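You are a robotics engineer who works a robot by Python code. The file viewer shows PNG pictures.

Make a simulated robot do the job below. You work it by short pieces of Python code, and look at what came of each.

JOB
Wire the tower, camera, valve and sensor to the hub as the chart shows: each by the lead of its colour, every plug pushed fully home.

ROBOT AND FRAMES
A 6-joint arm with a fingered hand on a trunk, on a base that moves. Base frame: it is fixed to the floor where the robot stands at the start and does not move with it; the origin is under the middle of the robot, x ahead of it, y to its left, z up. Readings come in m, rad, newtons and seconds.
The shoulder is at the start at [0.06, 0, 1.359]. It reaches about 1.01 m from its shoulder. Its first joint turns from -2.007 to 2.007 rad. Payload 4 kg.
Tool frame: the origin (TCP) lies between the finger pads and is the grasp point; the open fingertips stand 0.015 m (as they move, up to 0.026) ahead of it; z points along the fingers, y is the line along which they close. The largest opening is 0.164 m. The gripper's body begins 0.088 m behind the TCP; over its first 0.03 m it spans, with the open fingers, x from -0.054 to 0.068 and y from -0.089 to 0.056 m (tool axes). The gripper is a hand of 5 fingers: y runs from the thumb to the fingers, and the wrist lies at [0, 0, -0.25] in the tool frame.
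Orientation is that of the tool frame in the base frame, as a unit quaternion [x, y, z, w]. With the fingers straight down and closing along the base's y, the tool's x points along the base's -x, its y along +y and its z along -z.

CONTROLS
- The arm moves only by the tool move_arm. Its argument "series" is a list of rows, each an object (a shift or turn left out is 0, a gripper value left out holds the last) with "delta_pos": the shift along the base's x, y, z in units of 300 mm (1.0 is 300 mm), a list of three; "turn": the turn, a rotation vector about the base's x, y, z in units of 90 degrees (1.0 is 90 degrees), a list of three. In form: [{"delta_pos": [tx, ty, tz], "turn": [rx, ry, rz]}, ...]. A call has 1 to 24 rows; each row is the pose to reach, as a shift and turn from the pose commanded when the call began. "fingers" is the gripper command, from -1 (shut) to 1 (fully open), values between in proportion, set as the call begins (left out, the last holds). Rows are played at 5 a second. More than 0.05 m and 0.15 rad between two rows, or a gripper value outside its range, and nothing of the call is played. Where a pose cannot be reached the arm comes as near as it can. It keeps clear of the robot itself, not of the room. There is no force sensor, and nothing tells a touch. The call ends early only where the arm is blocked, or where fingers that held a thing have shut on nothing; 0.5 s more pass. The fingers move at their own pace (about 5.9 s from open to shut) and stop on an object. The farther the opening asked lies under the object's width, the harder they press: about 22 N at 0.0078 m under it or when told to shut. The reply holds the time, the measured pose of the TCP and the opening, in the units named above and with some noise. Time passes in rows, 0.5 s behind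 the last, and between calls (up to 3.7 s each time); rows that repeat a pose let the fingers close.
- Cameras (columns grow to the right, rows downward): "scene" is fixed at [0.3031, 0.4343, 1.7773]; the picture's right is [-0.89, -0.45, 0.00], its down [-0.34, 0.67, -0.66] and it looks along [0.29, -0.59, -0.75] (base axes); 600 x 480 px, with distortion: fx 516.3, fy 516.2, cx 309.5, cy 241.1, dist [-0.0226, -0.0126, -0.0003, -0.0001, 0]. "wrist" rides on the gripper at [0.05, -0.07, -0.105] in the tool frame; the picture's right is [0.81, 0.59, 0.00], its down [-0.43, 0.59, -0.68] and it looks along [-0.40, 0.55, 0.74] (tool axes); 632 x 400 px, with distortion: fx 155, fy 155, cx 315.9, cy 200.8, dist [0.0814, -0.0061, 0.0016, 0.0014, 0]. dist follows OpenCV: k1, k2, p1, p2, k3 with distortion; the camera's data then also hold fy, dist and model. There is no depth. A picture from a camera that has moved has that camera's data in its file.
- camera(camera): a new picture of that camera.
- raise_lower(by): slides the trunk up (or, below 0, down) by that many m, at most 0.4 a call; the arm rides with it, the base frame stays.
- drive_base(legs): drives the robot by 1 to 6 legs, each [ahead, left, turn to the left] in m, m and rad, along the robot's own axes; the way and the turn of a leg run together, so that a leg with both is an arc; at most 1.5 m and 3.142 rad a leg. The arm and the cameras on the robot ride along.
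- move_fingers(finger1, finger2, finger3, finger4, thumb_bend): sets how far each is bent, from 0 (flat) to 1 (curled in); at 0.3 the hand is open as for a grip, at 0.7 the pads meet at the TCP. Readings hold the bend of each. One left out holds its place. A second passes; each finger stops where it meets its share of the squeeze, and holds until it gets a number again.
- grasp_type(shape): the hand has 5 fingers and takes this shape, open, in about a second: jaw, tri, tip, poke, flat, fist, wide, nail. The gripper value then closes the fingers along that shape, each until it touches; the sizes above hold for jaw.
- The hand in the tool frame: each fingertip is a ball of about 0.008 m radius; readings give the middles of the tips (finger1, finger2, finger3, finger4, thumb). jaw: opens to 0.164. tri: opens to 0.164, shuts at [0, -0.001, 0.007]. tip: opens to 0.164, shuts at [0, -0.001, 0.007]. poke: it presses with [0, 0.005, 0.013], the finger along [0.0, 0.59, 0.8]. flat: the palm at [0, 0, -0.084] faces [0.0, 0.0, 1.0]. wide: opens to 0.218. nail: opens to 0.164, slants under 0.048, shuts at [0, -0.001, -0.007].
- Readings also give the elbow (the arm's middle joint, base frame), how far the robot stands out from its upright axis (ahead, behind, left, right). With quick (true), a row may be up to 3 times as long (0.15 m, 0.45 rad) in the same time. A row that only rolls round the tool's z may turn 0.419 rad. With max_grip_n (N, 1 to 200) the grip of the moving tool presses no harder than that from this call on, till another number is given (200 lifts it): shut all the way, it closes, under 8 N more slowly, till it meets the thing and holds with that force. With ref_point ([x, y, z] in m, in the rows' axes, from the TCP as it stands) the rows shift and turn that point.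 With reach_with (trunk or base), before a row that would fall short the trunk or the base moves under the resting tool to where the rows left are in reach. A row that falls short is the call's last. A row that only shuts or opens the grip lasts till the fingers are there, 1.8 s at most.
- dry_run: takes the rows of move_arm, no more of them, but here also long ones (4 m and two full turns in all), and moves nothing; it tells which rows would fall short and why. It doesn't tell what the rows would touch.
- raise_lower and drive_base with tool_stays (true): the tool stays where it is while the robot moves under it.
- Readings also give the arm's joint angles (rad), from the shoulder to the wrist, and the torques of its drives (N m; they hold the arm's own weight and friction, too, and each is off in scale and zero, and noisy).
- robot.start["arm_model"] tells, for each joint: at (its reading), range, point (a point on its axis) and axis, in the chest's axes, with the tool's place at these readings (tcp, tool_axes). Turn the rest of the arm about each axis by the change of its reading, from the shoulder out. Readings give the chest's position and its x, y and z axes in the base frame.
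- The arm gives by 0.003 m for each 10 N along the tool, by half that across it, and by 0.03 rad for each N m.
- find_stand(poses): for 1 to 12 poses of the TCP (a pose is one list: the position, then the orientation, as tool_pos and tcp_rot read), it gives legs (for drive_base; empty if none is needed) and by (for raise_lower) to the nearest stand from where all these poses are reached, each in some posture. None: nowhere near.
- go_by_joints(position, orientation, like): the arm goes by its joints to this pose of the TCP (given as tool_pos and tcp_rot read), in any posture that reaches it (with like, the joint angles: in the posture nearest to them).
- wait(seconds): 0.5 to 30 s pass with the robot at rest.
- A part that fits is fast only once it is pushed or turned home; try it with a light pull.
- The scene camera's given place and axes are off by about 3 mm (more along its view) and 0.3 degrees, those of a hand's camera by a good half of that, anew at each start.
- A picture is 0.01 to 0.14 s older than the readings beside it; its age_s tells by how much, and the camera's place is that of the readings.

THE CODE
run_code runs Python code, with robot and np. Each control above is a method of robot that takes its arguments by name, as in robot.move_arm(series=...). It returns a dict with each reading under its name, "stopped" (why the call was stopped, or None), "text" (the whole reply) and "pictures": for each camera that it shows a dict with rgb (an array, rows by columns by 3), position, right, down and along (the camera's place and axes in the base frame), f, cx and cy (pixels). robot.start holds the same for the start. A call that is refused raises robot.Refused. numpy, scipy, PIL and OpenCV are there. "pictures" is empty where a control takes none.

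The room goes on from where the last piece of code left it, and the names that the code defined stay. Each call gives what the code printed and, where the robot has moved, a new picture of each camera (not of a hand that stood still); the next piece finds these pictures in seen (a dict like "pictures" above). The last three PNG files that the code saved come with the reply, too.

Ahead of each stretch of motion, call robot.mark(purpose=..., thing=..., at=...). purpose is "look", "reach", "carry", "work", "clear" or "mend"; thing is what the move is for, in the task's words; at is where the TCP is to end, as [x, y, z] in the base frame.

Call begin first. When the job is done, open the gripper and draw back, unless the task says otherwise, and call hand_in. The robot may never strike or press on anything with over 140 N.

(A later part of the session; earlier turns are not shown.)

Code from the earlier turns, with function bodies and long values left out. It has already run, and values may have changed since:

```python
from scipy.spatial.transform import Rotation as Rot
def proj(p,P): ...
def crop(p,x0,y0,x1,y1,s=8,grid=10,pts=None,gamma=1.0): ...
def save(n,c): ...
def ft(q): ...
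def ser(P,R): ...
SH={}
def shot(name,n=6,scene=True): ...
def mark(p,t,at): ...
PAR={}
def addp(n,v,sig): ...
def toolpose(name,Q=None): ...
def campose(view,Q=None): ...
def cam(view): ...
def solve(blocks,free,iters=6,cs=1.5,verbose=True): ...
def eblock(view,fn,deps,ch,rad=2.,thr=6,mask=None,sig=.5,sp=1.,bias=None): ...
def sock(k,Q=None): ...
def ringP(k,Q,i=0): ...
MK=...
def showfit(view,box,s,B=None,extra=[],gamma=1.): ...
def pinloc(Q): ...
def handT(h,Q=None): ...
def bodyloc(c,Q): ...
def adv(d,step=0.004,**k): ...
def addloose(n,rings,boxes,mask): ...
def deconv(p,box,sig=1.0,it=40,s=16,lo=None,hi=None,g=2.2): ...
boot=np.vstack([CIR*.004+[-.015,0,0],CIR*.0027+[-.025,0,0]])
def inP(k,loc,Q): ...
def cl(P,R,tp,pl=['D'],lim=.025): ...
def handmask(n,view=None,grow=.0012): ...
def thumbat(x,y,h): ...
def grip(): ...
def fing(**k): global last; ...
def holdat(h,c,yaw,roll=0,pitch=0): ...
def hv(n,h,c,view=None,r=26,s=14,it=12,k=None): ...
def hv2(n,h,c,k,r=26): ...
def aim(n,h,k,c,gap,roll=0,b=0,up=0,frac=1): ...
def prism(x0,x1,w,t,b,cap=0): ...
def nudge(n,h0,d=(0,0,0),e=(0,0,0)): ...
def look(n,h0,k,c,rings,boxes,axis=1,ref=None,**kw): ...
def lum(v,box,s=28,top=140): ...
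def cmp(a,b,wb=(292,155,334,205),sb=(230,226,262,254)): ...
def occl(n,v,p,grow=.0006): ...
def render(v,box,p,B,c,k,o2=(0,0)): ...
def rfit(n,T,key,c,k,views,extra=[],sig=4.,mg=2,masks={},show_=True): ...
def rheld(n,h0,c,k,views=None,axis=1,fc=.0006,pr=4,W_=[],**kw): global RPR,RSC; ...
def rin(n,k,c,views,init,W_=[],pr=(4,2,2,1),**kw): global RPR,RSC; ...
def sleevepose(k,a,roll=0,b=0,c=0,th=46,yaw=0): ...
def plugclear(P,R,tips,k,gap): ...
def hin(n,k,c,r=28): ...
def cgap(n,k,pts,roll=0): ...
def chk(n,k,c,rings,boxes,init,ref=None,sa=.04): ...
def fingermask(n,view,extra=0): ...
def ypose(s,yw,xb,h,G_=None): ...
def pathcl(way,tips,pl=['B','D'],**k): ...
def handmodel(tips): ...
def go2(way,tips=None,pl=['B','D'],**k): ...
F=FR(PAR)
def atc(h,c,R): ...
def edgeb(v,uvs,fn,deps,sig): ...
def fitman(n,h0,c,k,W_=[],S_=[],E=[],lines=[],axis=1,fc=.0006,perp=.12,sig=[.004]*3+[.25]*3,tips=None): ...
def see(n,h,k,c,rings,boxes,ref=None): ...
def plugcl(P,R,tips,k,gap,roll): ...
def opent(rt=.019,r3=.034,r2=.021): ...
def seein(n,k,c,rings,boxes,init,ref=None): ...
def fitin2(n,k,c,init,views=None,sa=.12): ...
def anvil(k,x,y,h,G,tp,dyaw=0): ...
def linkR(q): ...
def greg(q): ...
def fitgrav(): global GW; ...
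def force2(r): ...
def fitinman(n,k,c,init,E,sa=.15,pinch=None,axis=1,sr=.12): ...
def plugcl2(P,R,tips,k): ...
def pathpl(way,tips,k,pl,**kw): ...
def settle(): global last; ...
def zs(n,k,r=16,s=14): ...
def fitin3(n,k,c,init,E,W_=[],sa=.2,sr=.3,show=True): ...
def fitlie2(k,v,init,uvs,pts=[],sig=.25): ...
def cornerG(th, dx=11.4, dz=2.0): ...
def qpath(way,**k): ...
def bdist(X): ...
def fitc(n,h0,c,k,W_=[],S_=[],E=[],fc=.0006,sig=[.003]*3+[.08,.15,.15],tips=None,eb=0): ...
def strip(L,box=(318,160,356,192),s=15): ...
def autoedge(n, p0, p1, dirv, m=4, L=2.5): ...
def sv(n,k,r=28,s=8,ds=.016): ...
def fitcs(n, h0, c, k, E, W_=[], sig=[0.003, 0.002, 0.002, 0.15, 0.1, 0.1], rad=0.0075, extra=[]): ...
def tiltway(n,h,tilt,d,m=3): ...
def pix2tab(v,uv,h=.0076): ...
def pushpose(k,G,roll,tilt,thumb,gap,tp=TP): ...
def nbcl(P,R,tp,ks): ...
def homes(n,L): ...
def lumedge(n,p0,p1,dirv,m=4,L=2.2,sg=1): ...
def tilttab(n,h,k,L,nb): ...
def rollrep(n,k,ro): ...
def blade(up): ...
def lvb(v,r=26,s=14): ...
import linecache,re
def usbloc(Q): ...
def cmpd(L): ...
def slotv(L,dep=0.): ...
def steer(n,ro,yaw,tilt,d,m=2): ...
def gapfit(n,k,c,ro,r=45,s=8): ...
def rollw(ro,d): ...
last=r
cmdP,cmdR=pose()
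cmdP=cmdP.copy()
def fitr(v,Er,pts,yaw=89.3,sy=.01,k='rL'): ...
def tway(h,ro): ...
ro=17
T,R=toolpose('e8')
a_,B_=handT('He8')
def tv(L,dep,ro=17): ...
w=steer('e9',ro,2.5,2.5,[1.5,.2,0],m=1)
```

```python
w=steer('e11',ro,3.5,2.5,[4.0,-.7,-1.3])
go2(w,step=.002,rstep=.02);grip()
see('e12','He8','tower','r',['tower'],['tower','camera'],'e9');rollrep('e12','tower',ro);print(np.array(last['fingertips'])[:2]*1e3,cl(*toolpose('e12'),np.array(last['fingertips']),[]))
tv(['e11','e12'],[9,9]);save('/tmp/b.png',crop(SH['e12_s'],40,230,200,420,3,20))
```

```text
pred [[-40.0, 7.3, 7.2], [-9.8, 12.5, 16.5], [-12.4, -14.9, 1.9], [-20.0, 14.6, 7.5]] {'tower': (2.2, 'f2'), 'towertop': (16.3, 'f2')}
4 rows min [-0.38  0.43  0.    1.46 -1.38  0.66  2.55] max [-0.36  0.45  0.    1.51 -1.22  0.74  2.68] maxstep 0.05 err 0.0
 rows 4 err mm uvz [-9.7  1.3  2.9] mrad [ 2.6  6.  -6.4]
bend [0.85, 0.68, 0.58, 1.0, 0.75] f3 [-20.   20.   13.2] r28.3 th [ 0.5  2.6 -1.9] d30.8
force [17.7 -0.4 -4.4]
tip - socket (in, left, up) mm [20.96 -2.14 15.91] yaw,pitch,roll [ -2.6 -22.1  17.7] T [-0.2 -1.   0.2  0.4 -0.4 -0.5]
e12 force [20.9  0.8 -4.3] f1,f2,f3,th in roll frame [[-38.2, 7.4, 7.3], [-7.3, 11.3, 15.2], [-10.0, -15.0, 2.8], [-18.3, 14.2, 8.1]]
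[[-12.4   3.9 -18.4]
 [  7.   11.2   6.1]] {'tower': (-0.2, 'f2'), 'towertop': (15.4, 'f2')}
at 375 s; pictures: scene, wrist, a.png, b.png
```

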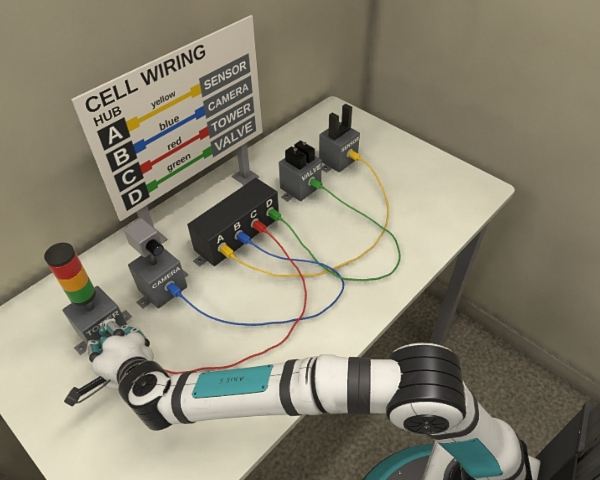

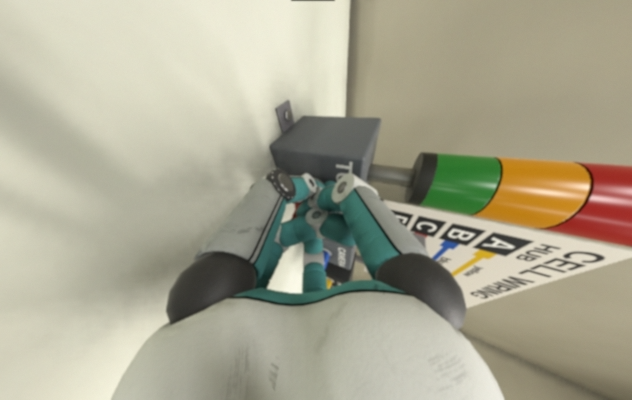

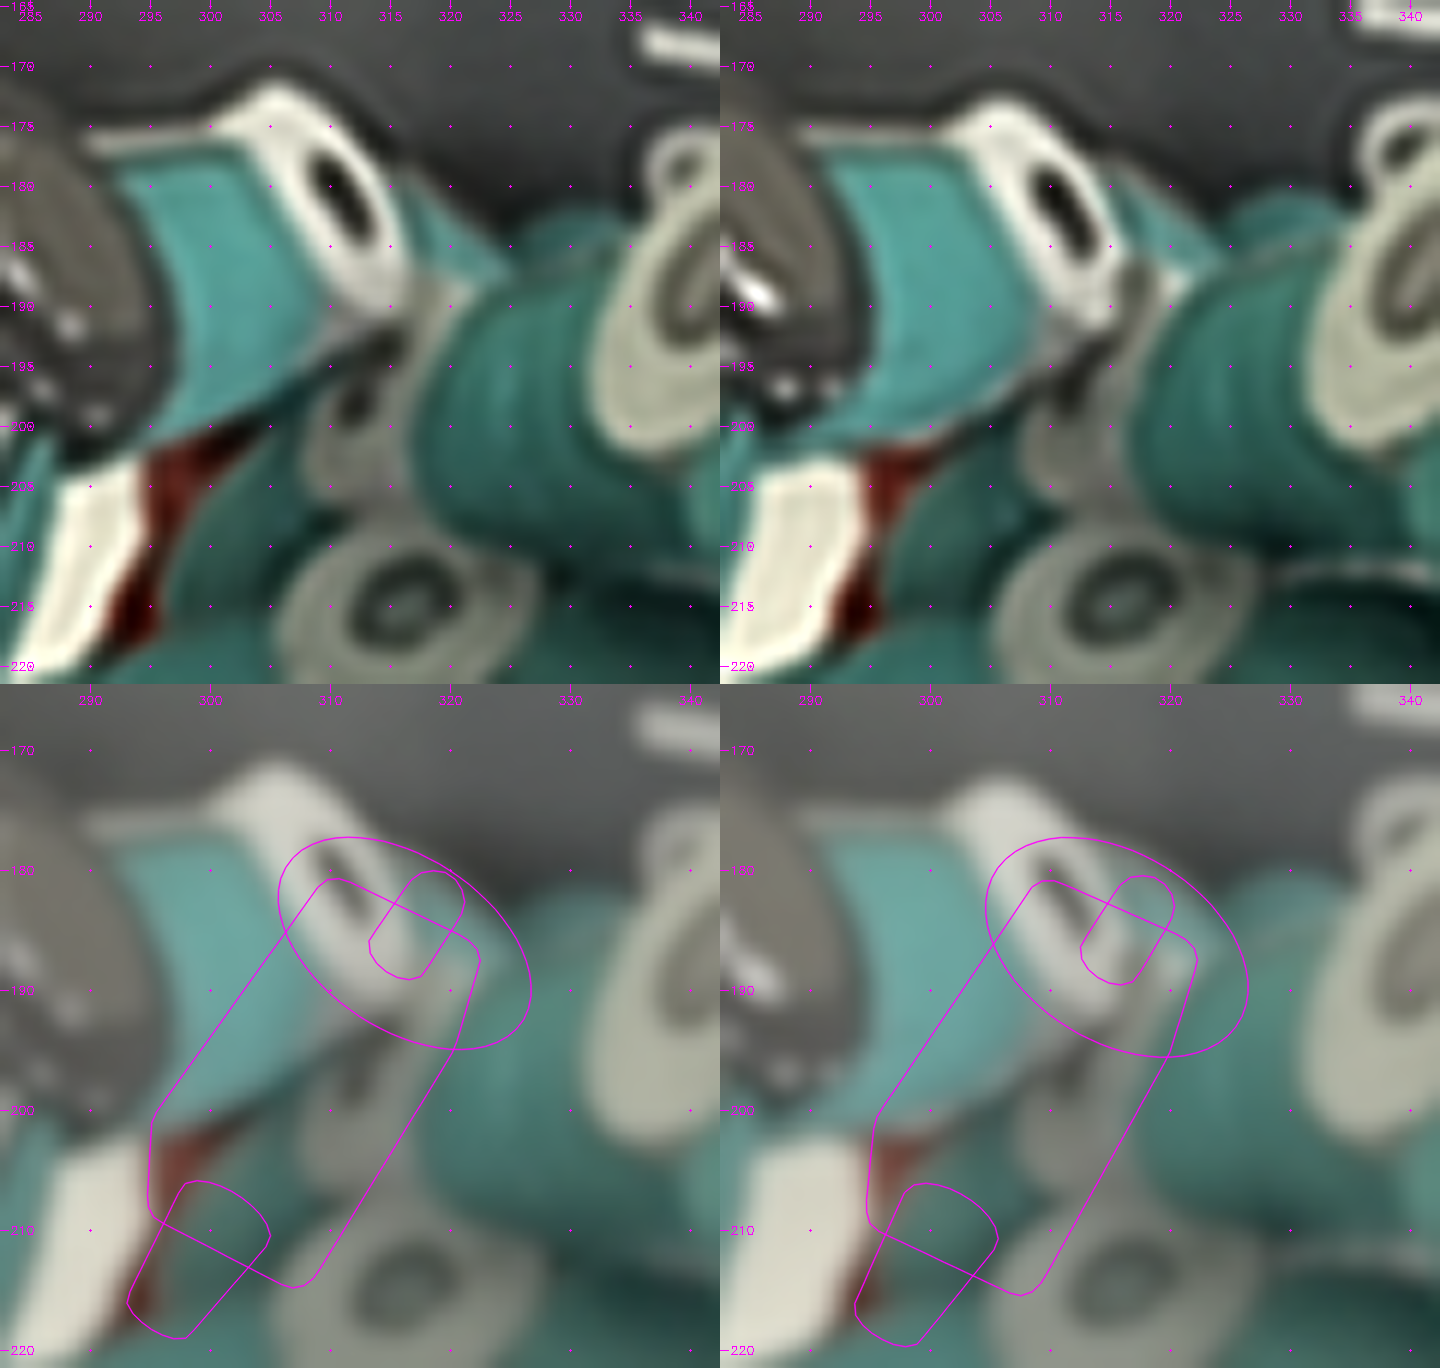

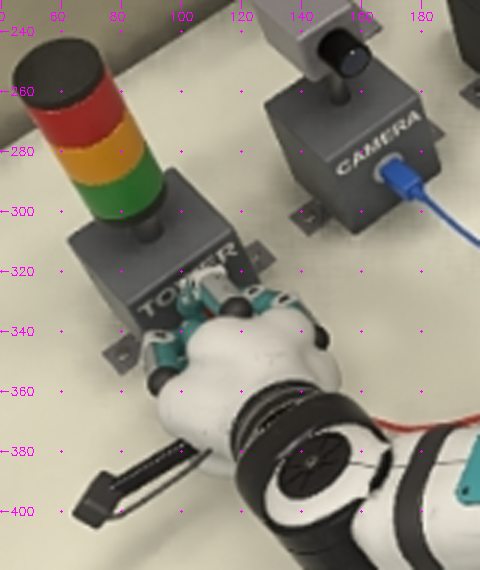

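```python
mark('work','light pull on the red plug in the tower socket',cmdP+F@[-.019,0,0])
go2([(cmdP+F@[-.011,.0003,.0026],cmdR),(cmdP+F@[-.0195,.0005,.0032],cmdR)],step=.004);grip()
see('e13','He8','tower','r',['tower'],['tower','camera'],'e9');rollrep('e13','tower',ro)
tv(['e12','e13'],[9,9]);save('/tmp/b.png',np.hstack([deconv(SH[n],(303,165,335,195),s=19,it=25,hi=200) for n in('a24','c12','e13')]))
```

```text
5 rows min [-0.38  0.39  0.    1.52 -1.39  0.67  2.67] max [-0.36  0.43  0.    1.57 -1.36  0.68  2.7 ] maxstep 0.02 err 0.0
 rows 5 err mm uvz [1.3 0.6 0.1] mrad [-1.3  4.2 -3.4]
bend [0.84, 0.66, 0.58, 1.0, 0.76] f3 [-18.2  22.2  12.6] r28.7 th [ 0.1  1.8 -0.9] d30.5
force [-6.  -0.8 -0.4]
tip - socket (in, left, up) mm [12.72 -2.   16.16] yaw,pitch,roll [ -2.1 -22.2  17.6] T [-0.  -1.  -0.   0.2 -0.1 -0.9]
e13 force [-3.5  0.1  0.2] f1,f2,f3,th in roll frame [[-43.0, 5.6, 7.6], [-14.4, 12.0, 16.5], [-17.7, -15.2, 5.9], [-26.0, 14.2, 7.1]]
at 377 s; pictures: scene, wrist, a.png, b.png
```

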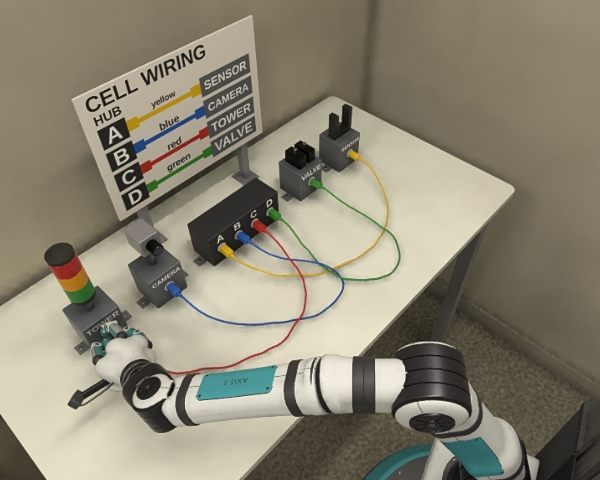

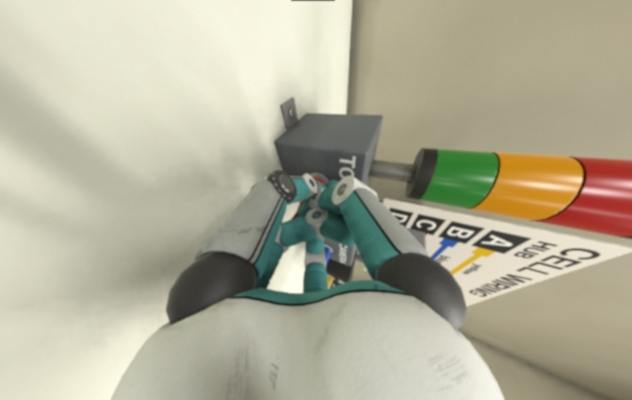

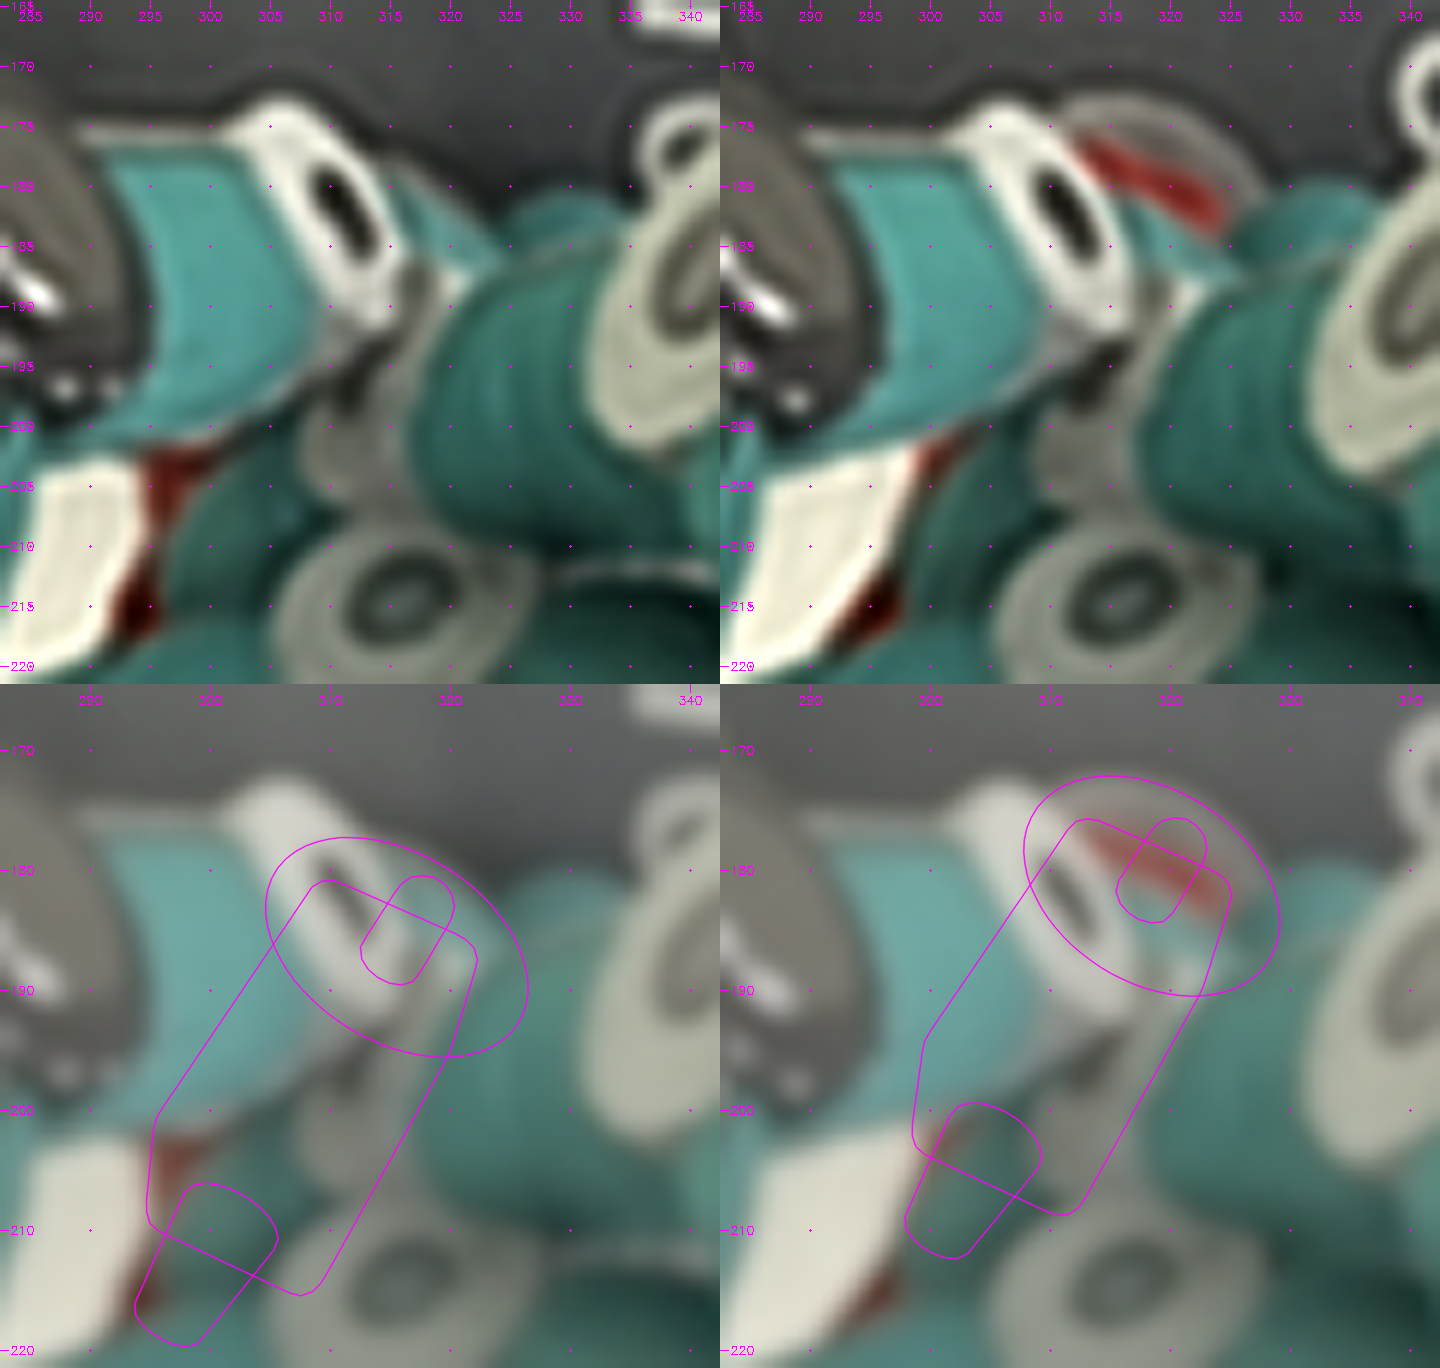

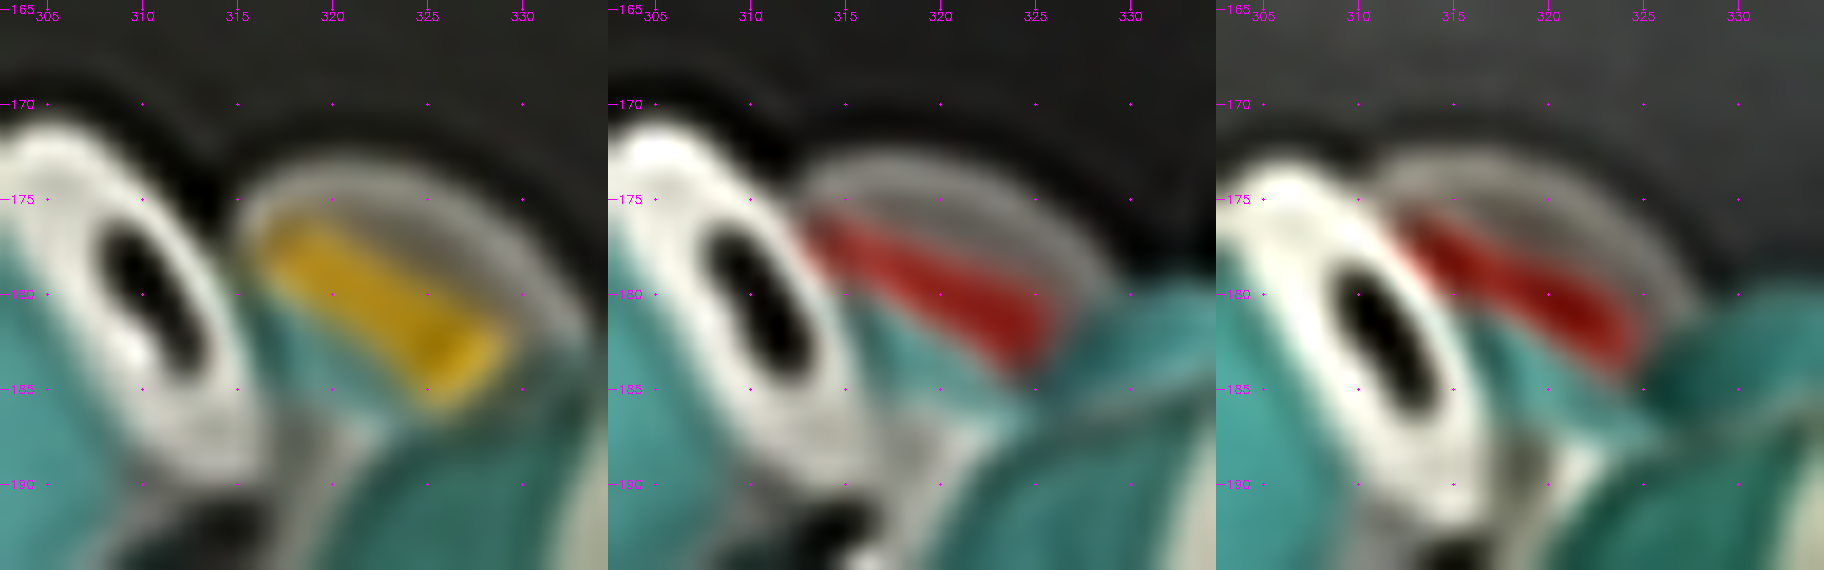

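```python
addp('Itower',[.001,0,0,np.radians(17)],.1)
to=opent(.012,.033,.0225);print(plugcl2(*toolpose('e13'),to,'tower'),cl(*toolpose('e13'),to,[]))
R1=Rot.from_rotvec(F[:,1]*np.radians(6)).as_matrix()@cmdR;R2=Rot.from_rotvec(F[:,1]*np.radians(16)).as_matrix()@cmdR;R3=Rot.from_rotvec(F[:,1]*np.radians(32)).as_matrix()@cmdR
R3=Rot.from_euler('z',20,degrees=True).as_matrix()@R3;R2=Rot.from_euler('z',5,degrees=True).as_matrix()@R2
wA=[(cmdP+F@[-.008,-.003,.022],R1,.012),(cmdP+F@[-.065,-.012,.075],R2)]
wB=[(ft([.60,.33,1.07]),R3)]
pathpl(wA,to,'tower',['camera'],step=.03,rstep=.1);qpath(wA+wB,step=.03)
print(robot.dry_run(series=ser(np.array([w[0] for w in wA+wB]),Rot.from_matrix([w[1] for w in wA+wB])))['text'])
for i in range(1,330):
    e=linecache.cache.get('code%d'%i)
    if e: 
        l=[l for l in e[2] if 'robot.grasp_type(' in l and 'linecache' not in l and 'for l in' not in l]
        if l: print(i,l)
```

```text
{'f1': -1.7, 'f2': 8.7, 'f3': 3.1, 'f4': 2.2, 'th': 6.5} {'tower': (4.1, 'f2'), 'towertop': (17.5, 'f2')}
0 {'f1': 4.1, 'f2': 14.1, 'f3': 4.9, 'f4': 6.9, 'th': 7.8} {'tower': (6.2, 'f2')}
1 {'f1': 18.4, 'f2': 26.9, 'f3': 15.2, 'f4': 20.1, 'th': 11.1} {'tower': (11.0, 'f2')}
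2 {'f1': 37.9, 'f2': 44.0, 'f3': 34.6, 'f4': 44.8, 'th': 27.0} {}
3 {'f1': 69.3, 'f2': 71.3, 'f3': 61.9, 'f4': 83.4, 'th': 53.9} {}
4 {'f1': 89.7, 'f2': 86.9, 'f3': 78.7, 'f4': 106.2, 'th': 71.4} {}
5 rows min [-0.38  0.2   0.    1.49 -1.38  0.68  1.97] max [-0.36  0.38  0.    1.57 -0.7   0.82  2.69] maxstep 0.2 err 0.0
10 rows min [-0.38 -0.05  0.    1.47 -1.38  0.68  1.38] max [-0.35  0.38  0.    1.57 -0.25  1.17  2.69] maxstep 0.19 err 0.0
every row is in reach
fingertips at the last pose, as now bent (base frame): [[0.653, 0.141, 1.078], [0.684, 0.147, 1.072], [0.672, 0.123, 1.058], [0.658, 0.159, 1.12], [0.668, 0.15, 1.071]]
at 377 s; pictures: scene, wrist
```

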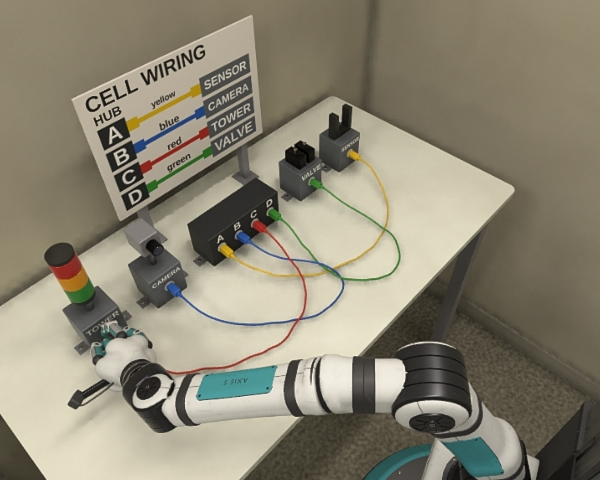

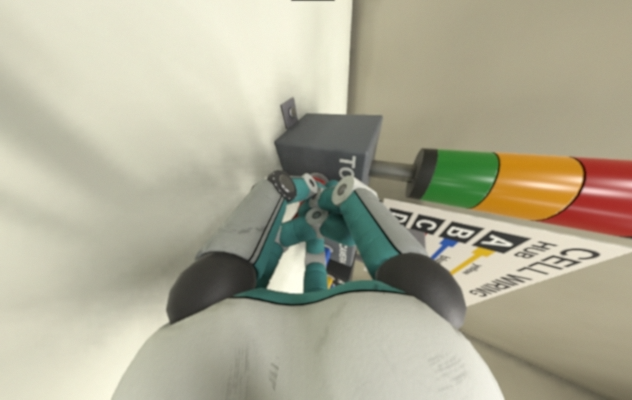

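```python
mark('clear','red plug in the tower socket',wB[-1][0])
fing(thumb_bend=.68,finger3=.585,finger2=.645)
go2(wA,step=.03,rstep=.1)
shot('f0',n=12);addloose('f0',['tower'],['tower','camera'],handmask('f0')|MK['g39'])
homes('f0_s',[('tower','r',17),('camera','b',0),('valve','g',42),('sensor','y',60)]);from PIL import Image;a=np.array(Image.open('/tmp/b.png'))
homes('f0_s',[('A','y',8),('B','b',0),('C','r',31),('D','g',20)]);b=np.array(Image.open('/tmp/b.png'));save('/tmp/b.png',np.vstack([a,b]))
```

```text
t 378.1 None bend [0.82, 0.64, 0.56, 1.0, 0.68] f3 [-21.1  29.2   8.1] r36.0 th [  0.  -12.3   5.5] d46.6
5 rows min [-0.38  0.2   0.    1.49 -1.39  0.68  1.97] max [-0.36  0.38  0.    1.58 -0.7   0.82  2.71] maxstep 0.2 err 0.0
 rows 5 err mm uvz [-1.5  1.5 -1.2] mrad [-2.6 -1.3 -3.2]
at 380 s; pictures: scene, wrist, b.png
```

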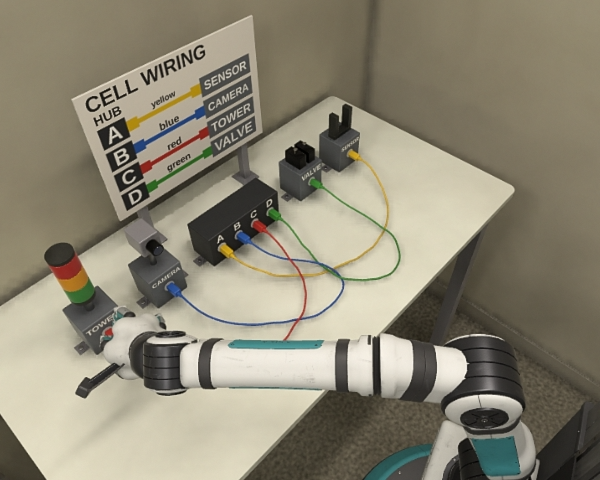

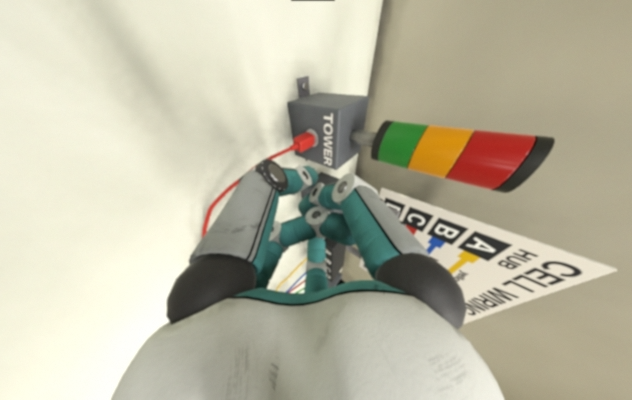

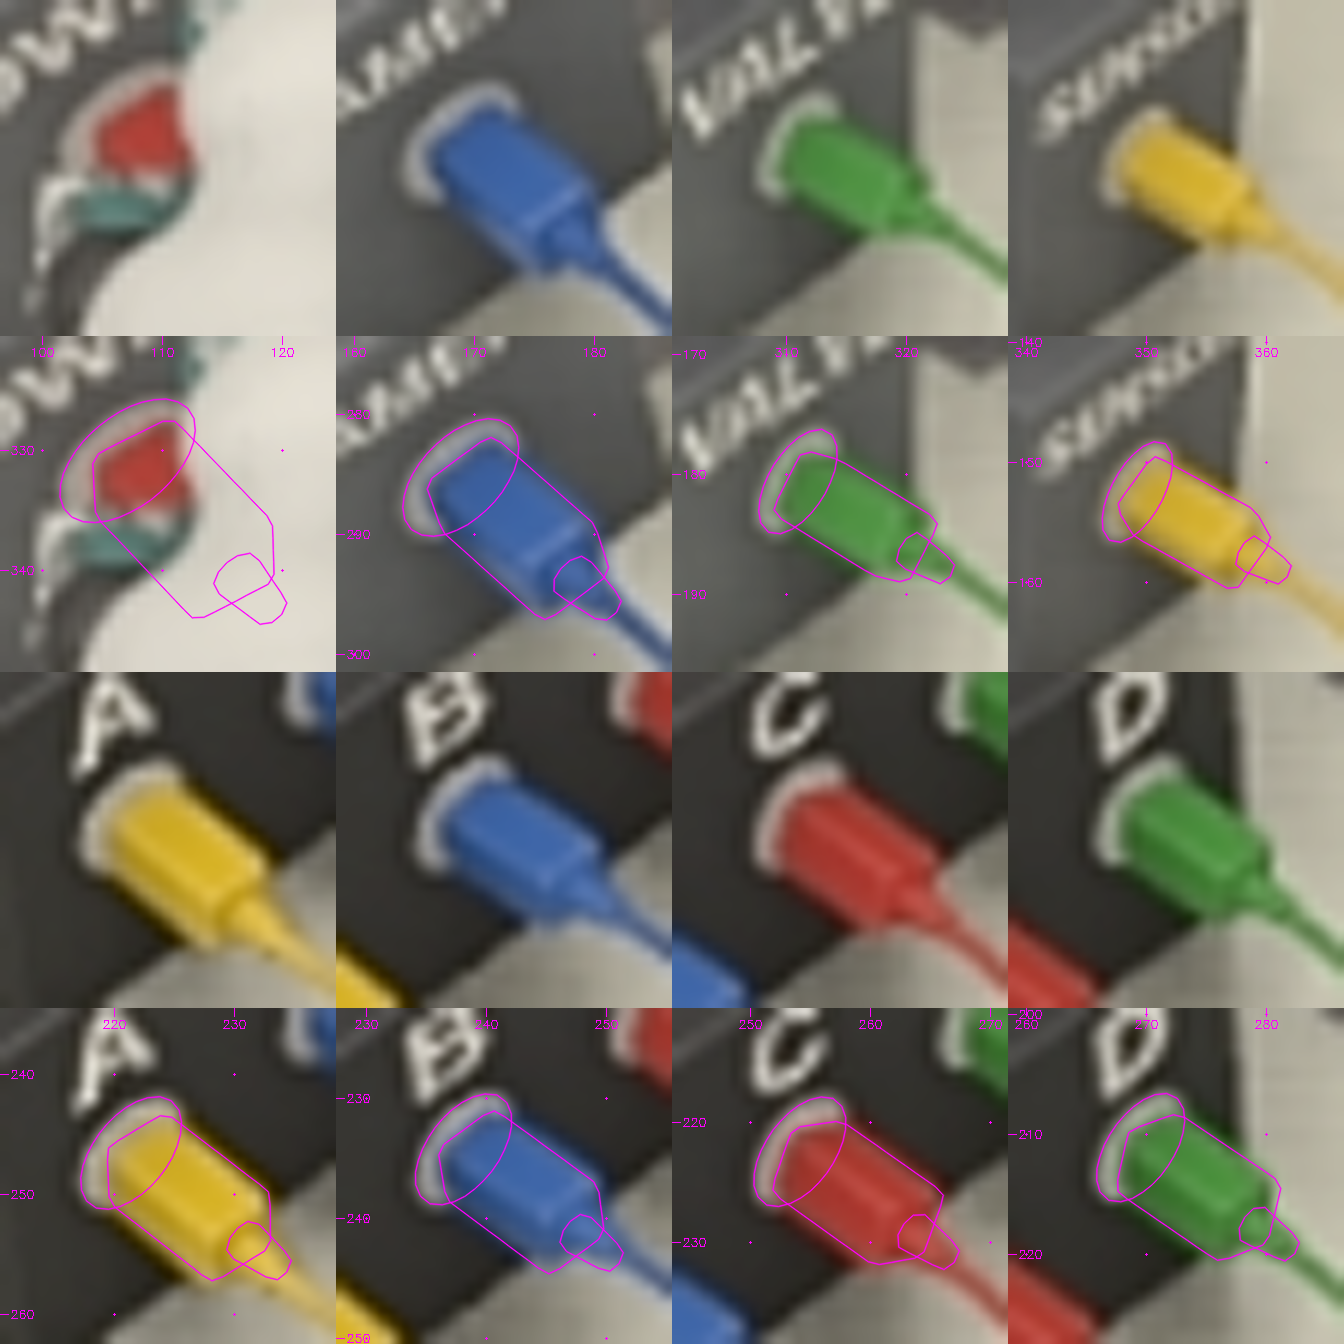

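```python
im=gapfit('f0','tower','r',17,r=22,s=16)
x,y=proj(cam('f0'),inP('tower',np.array([.002,0,0]),PAR))[0].astype(int)
save('/tmp/a.png',np.hstack([deconv(SH['f0'],(x-22,y-22,x+22,y+22),s=16,it=15),im]))
o=[]
for k,c,ro in(('camera','b',0),('A','y',8),('B','b',0),('C','r',31),('D','g',20),('valve','g',42),('sensor','y',60)):
    g=[]
    for v in('e2_s','f0_s'):
        addp('I'+k,[.001,0,0,np.radians(ro)],[.005,.04,.04,.15])
        for rad in(2,1.3,1.3):
            B2=[eblock(v,lambda Q:inP(k,bodyloc(c,Q),Q),['I'+k],c,rad,8,None,sig=.6,bias='bp')];sd=solve(B2,['I'+k],5,cs=1.,verbose=False)['I'+k]
        g.append(round(PAR['I'+k][0]*1e3,1))
    print(k,g,round(sd[0]*1e3,1))
    x,y=proj(cam('f0_s'),sock(k))[0].astype(int);o.append(np.vstack([lum(v,(x-7,y-7,x+15,y+15),12,top=220) for v in('e2_s','f0_s')]))
save('/tmp/b.png',np.hstack(o))
# closest earlier wrist views of sensor, valve and D after they were seated
for k,t0 in(('sensor',0),('valve',0),('D',0)):
    L=[(round(SH[n]['r']['time']),n,round(float(np.linalg.norm(campose(n)[0]-sock(k))),2)) for n in SH if not n.endswith('_s') and 'x' not in n and 'T'+n in PAR and 'r' in SH[n] and np.linalg.norm(campose(n)[0]-sock(k))<.26]
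    print(k,L[-14:])
```

```text
f0 tower gap 1.5 0.63 [-1.  -0.6 -3.5] [ 0.8 -0.7  1.2 -2.1 -0.1  1.5]
camera [np.float64(0.5), np.float64(0.3)] 0.8
A [np.float64(3.6), np.float64(3.4)] 0.7
B [np.float64(-0.5), np.float64(-0.3)] 0.7
C [np.float64(0.4), np.float64(0.4)] 0.7
D [np.float64(1.3), np.float64(1.1)] 0.7
valve [np.float64(0.4), np.float64(0.3)] 0.7
sensor [np.float64(2.6), np.float64(2.6)] 0.7
sensor [(182, 'y12', 0.17), (184, 'y13', 0.16), (186, 'y14', 0.17), (191, 'v1', 0.1), (194, 'v2', 0.1), (195, 'v3', 0.1), (201, 'v5', 0.26), (203, 'v6', 0.26), (204, 'v7', 0.25), (208, 'v9', 0.26), (294, 'c0', 0.2), (296, 'c1', 0.2), (298, 'c2', 0.2), (299, 'c3', 0.2)]
valve [(227, 'v17', 0.17), (229, 'v18', 0.16), (231, 'v19', 0.16), (233, 'v20', 0.17), (236, 'v21', 0.16), (237, 'v22', 0.16), (238, 'v23', 0.16), (240, 'v24', 0.16), (241, 'v25', 0.16), (242, 'v26', 0.16), (294, 'c0', 0.19), (296, 'c1', 0.19), (298, 'c2', 0.19), (299, 'c3', 0.19)]
D [(256, 'a5', 0.26), (256, 'a6', 0.26), (257, 'a7', 0.25), (258, 'a8', 0.25), (261, 'a9', 0.25), (304, 'c4', 0.2), (305, 'c5', 0.19), (308, 'c6', 0.19), (310, 'c7', 0.19), (312, 'c8', 0.19), (313, 'c9', 0.2), (316, 'c10', 0.19), (317, 'c11', 0.19), (318, 'c12', 0.19)]
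at 380 s; pictures: a.png, b.png
```

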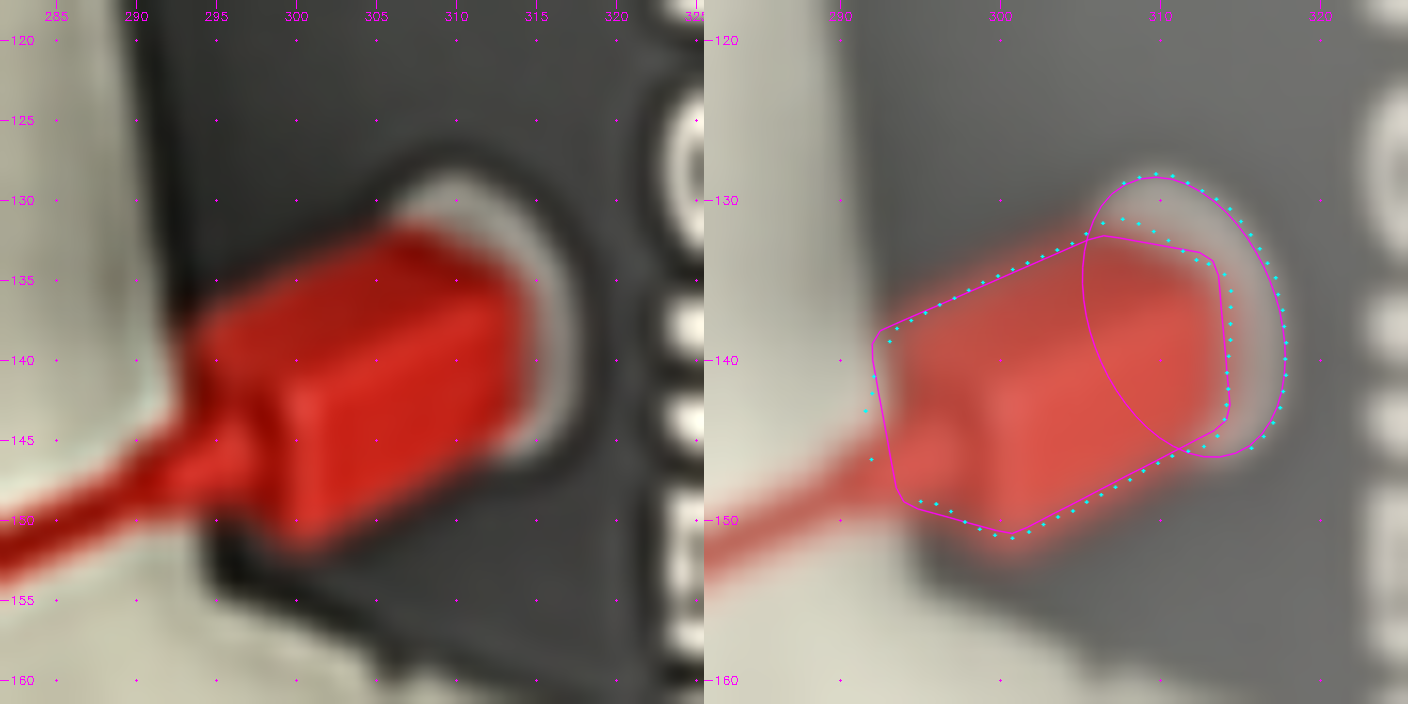

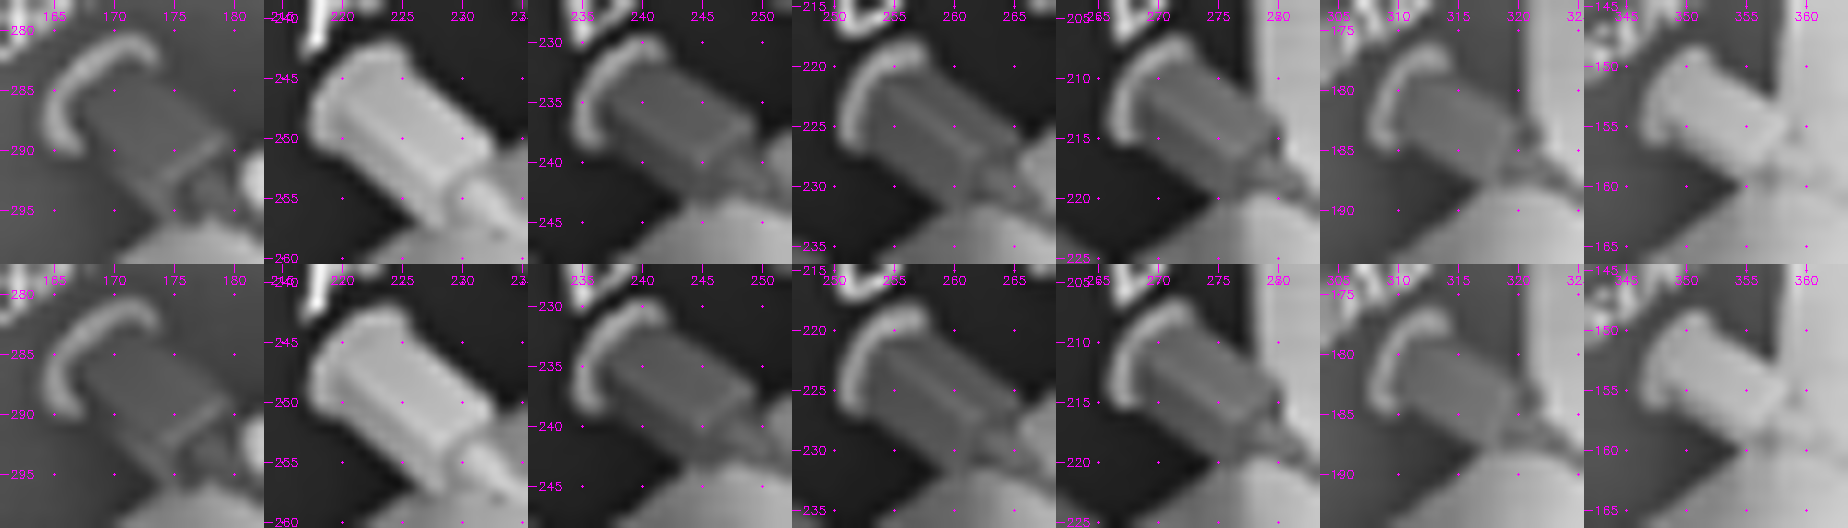

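```python
def gapshow(n,k,c,ro,gap,r,s):
    try: gapfit(n,k,c,ro)
    except Exception as ex: print('fail',n,k,ex)
    v=n+'x'+k;d=PAR['I'+k].copy();PAR['I'+k][:]=[gap/1e3,0,0,np.radians(ro)]
    x,y=proj(cam(v),inP(k,np.array([.002,0,0]),PAR))[0].astype(int);print(x,y)
    x=min(max(x,r+10),632-r-10);y=min(max(y,r+10),400-r-10);bx=(x-r,y-r,x+r,y+r)
    return np.vstack([deconv(SH[n],bx,s=s,it=12),showfit(v,bx,s,[],[inP(k,q,PAR) for q in(bodyloc(c,PAR),boot)]+[ringP(k,PAR)],gamma=.9)])
save('/tmp/a.png',np.hstack([gapshow('d12','A','y',8,1,40,8),gapshow('d5','A','y',8,1,40,8),gapshow('d12','B','b',0,1,40,8)]))
for n in('y14','v1','v2','v3','c0','c3'): print(n,proj(cam(n),sock('sensor')).round(),proj(cam(n),sock('valve')).round(),((campose(n)[0]-sock('sensor'))@F).round(3))
save('/tmp/b.png',np.vstack([np.hstack([SH[n]['rgb'] for n in L]) for L in(('y14','v1'),('v3','c0'))]))
```

```text
d12 A gap 2.12 0.39 [-0.1 -2.8 17.8] [-0.3 -0.1  0.2 -0.7  1.4 -4.1]
469 266
d5 A gap 2.83 0.37 [-3.8  0.   1. ] [ 0.8 -0.2  0.8 -0.2  0.4 -1.5]
485 302
d12 B gap 1.79 0.32 [1.6 1.4 5.9] [-0.3 -0.4  0.2 -1.4 -8.7 -2.8]
549 303
y14 [[342. 163.]] [[ 230. -153.]] [-0.102  0.068  0.111]
v1 [[  24465. -166444.]] [[383. 293.]] [-0.094  0.015  0.041]
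v2 [[ 1353. -2491.]] [[356. 276.]] [-0.098  0.017  0.017]
v3 [[  6202. -20967.]] [[367. 286.]] [-0.098  0.017  0.028]
c0 [[158. 699.]] [[363. 314.]] [-0.176  0.091  0.044]
c3 [[142. 655.]] [[351. 305.]] [-0.178  0.093  0.033]
at 380 s; pictures: a.png, b.png
```

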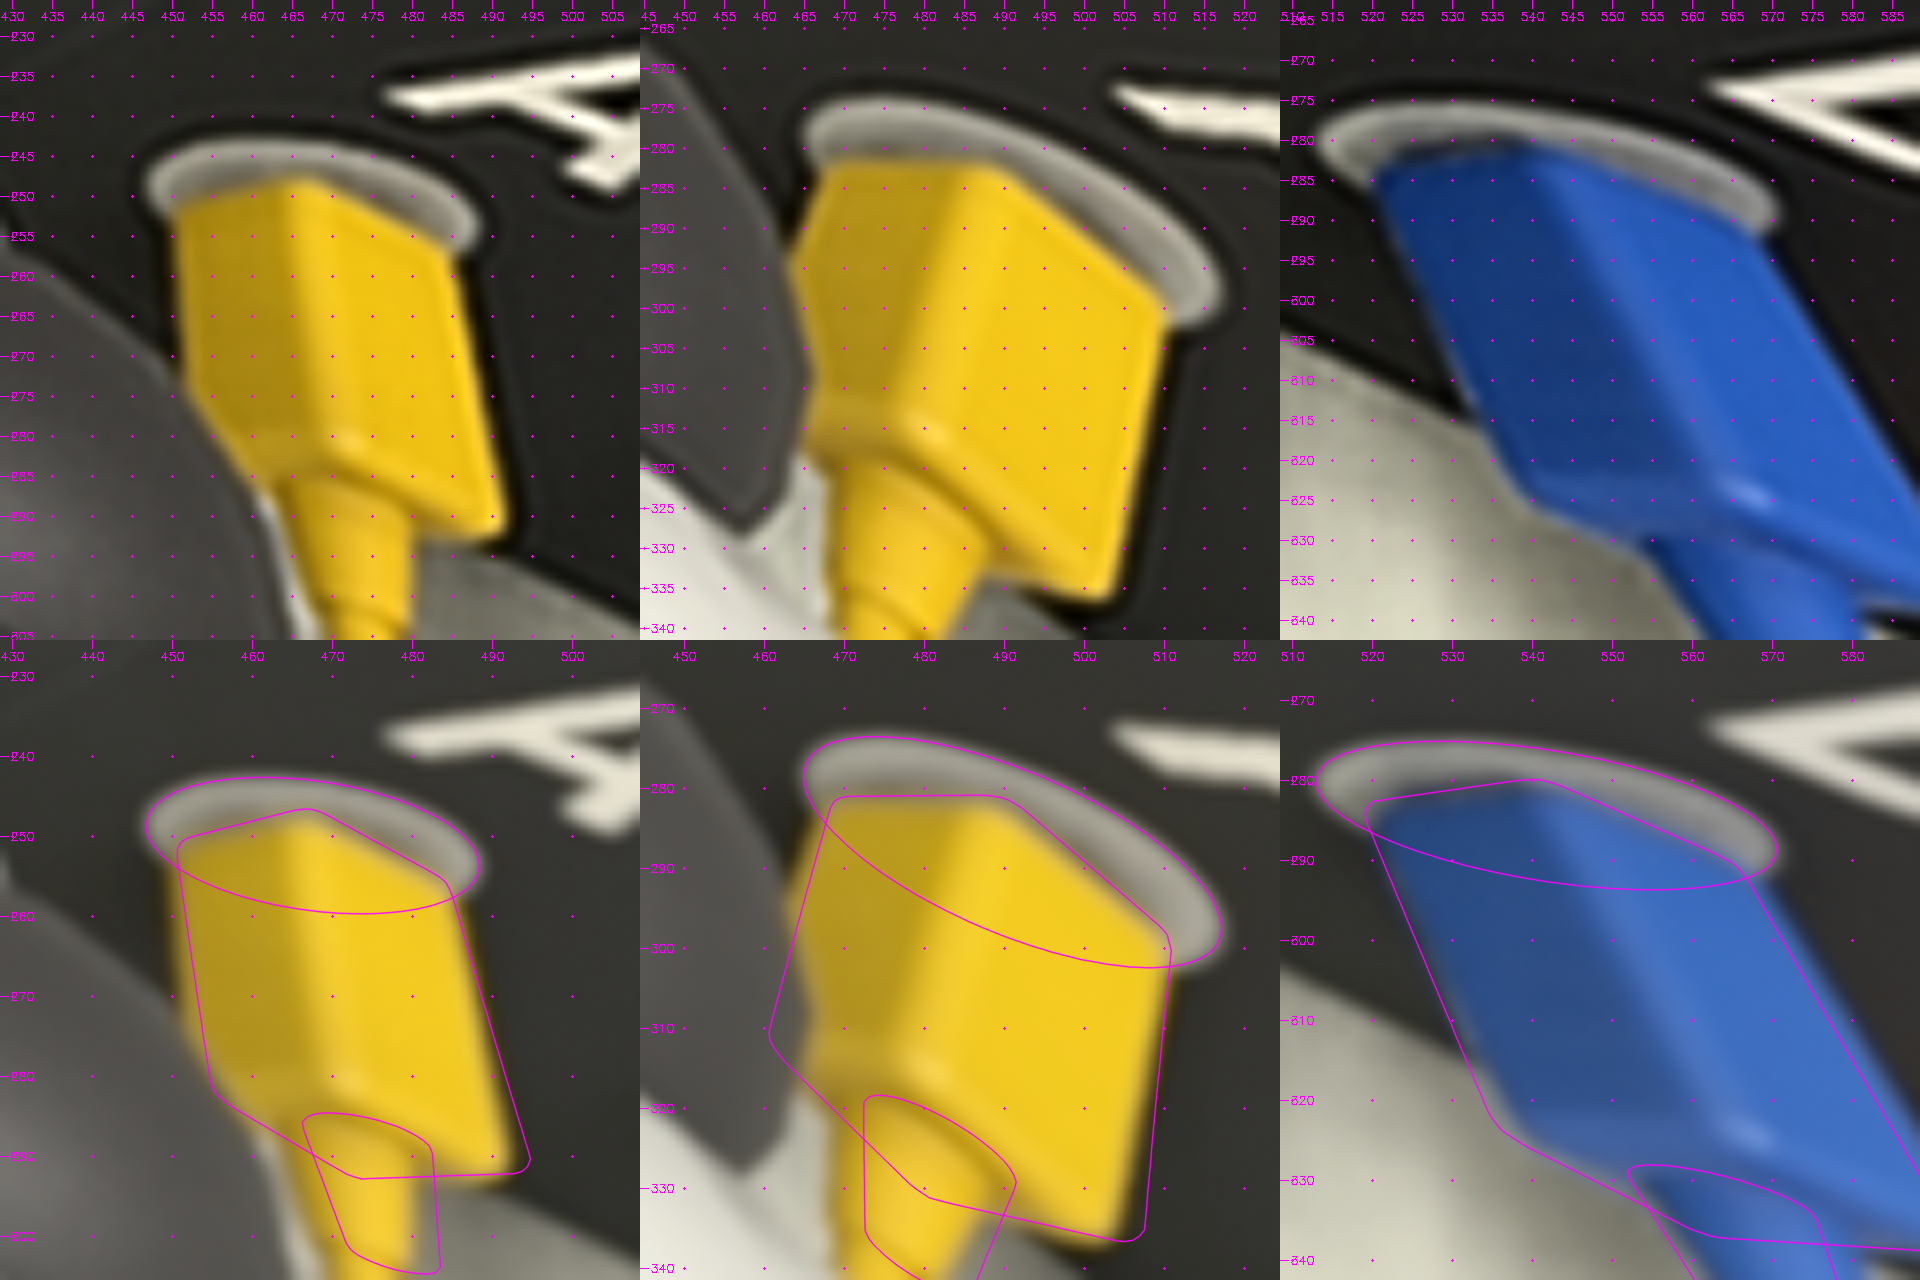

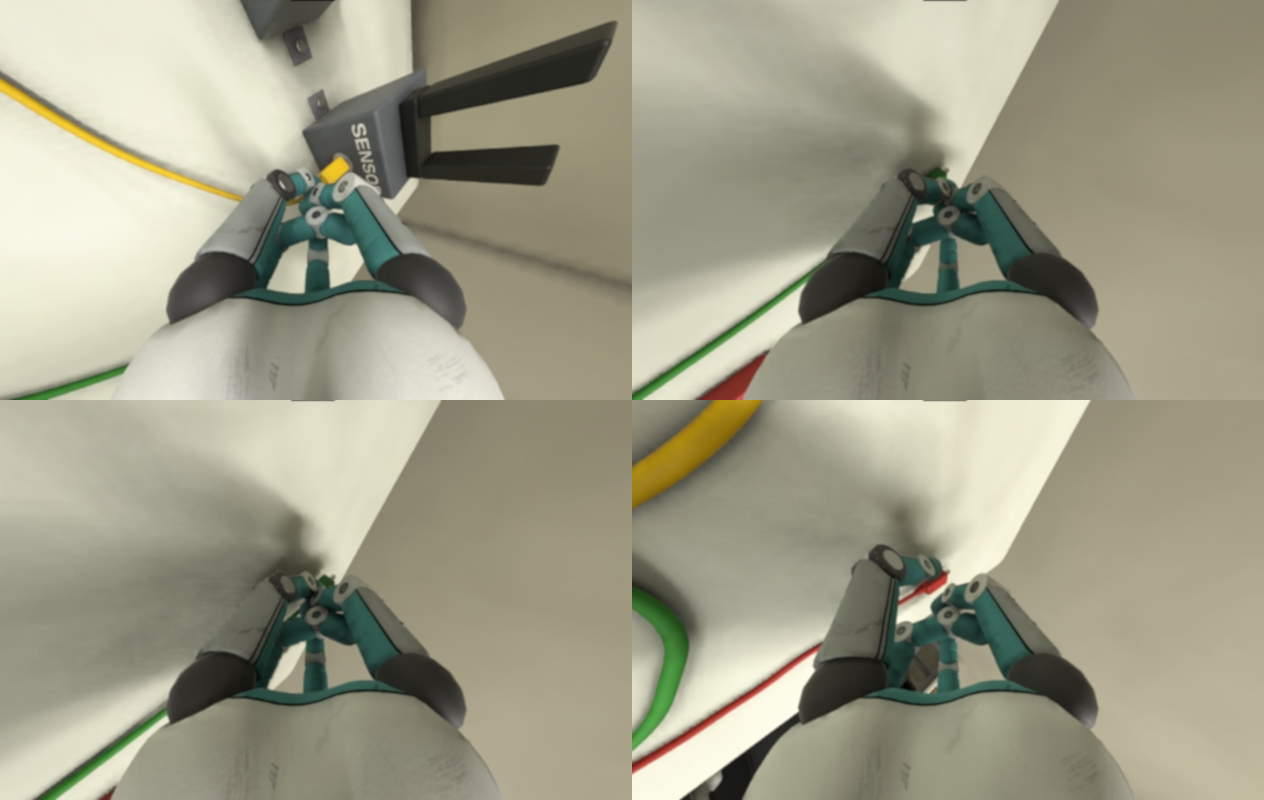

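```python
save('/tmp/a.png',np.hstack([gapshow('y14','sensor','y',60,1,20,15),gapshow('v26','valve','g',42,1,20,15),gapshow('f0','tower','r',8,1,20,15)]))
L=[n for n in SH if n.endswith('_s') and SH[n]['r']['time']>185 and SH[n]['r']['time']<260];print(L)
x,y=proj(cam('f0_s'),sock('sensor'))[0].astype(int)
save('/tmp/b.png',np.hstack([crop(SH[v],x-8,y-8,x+16,y+16,16,5) for v in(L[0],L[5],L[-1],'f0_s')]))
```

```text
y14 sensor gap 0.86 0.47 [ 1.7 -4.3 62. ] [-0.5 -0.7 -0.9  0.6 -2.4  1.4]
333 171
v26 valve gap 1.38 0.49 [ 2.7  0.8 45.9] [ 0.5 -0.6 -0.5 -2.3 -3.7  2.1]
332 170
f0 tower gap 1.54 0.66 [-1.1 -0.2 -4.9] [ 0.8 -0.7  1.2 -2.1 -0.1  1.5]
304 140
['y14_s', 'v1_s', 'v2_s', 'v3_s', 'v4_s', 'v5_s', 'v6_s', 'v7_s', 'v8_s', 'v9_s', 'v10_s', 'v11_s', 'v12_s', 'v13_s', 'v14_s', 'v15_s', 'v16_s', 'v17_s', 'v18_s', 'v19_s', 'v20_s', 'v21_s', 'v22_s', 'v23_s', 'v24_s', 'v25_s', 'v26_s', 'a0_s', 'a1_s', 'a2_s', 'a3_s', 'a4_s', 'a5_s', 'a6_s', 'a7_s', 'a8_s']
at 380 s; pictures: a.png, b.png
```

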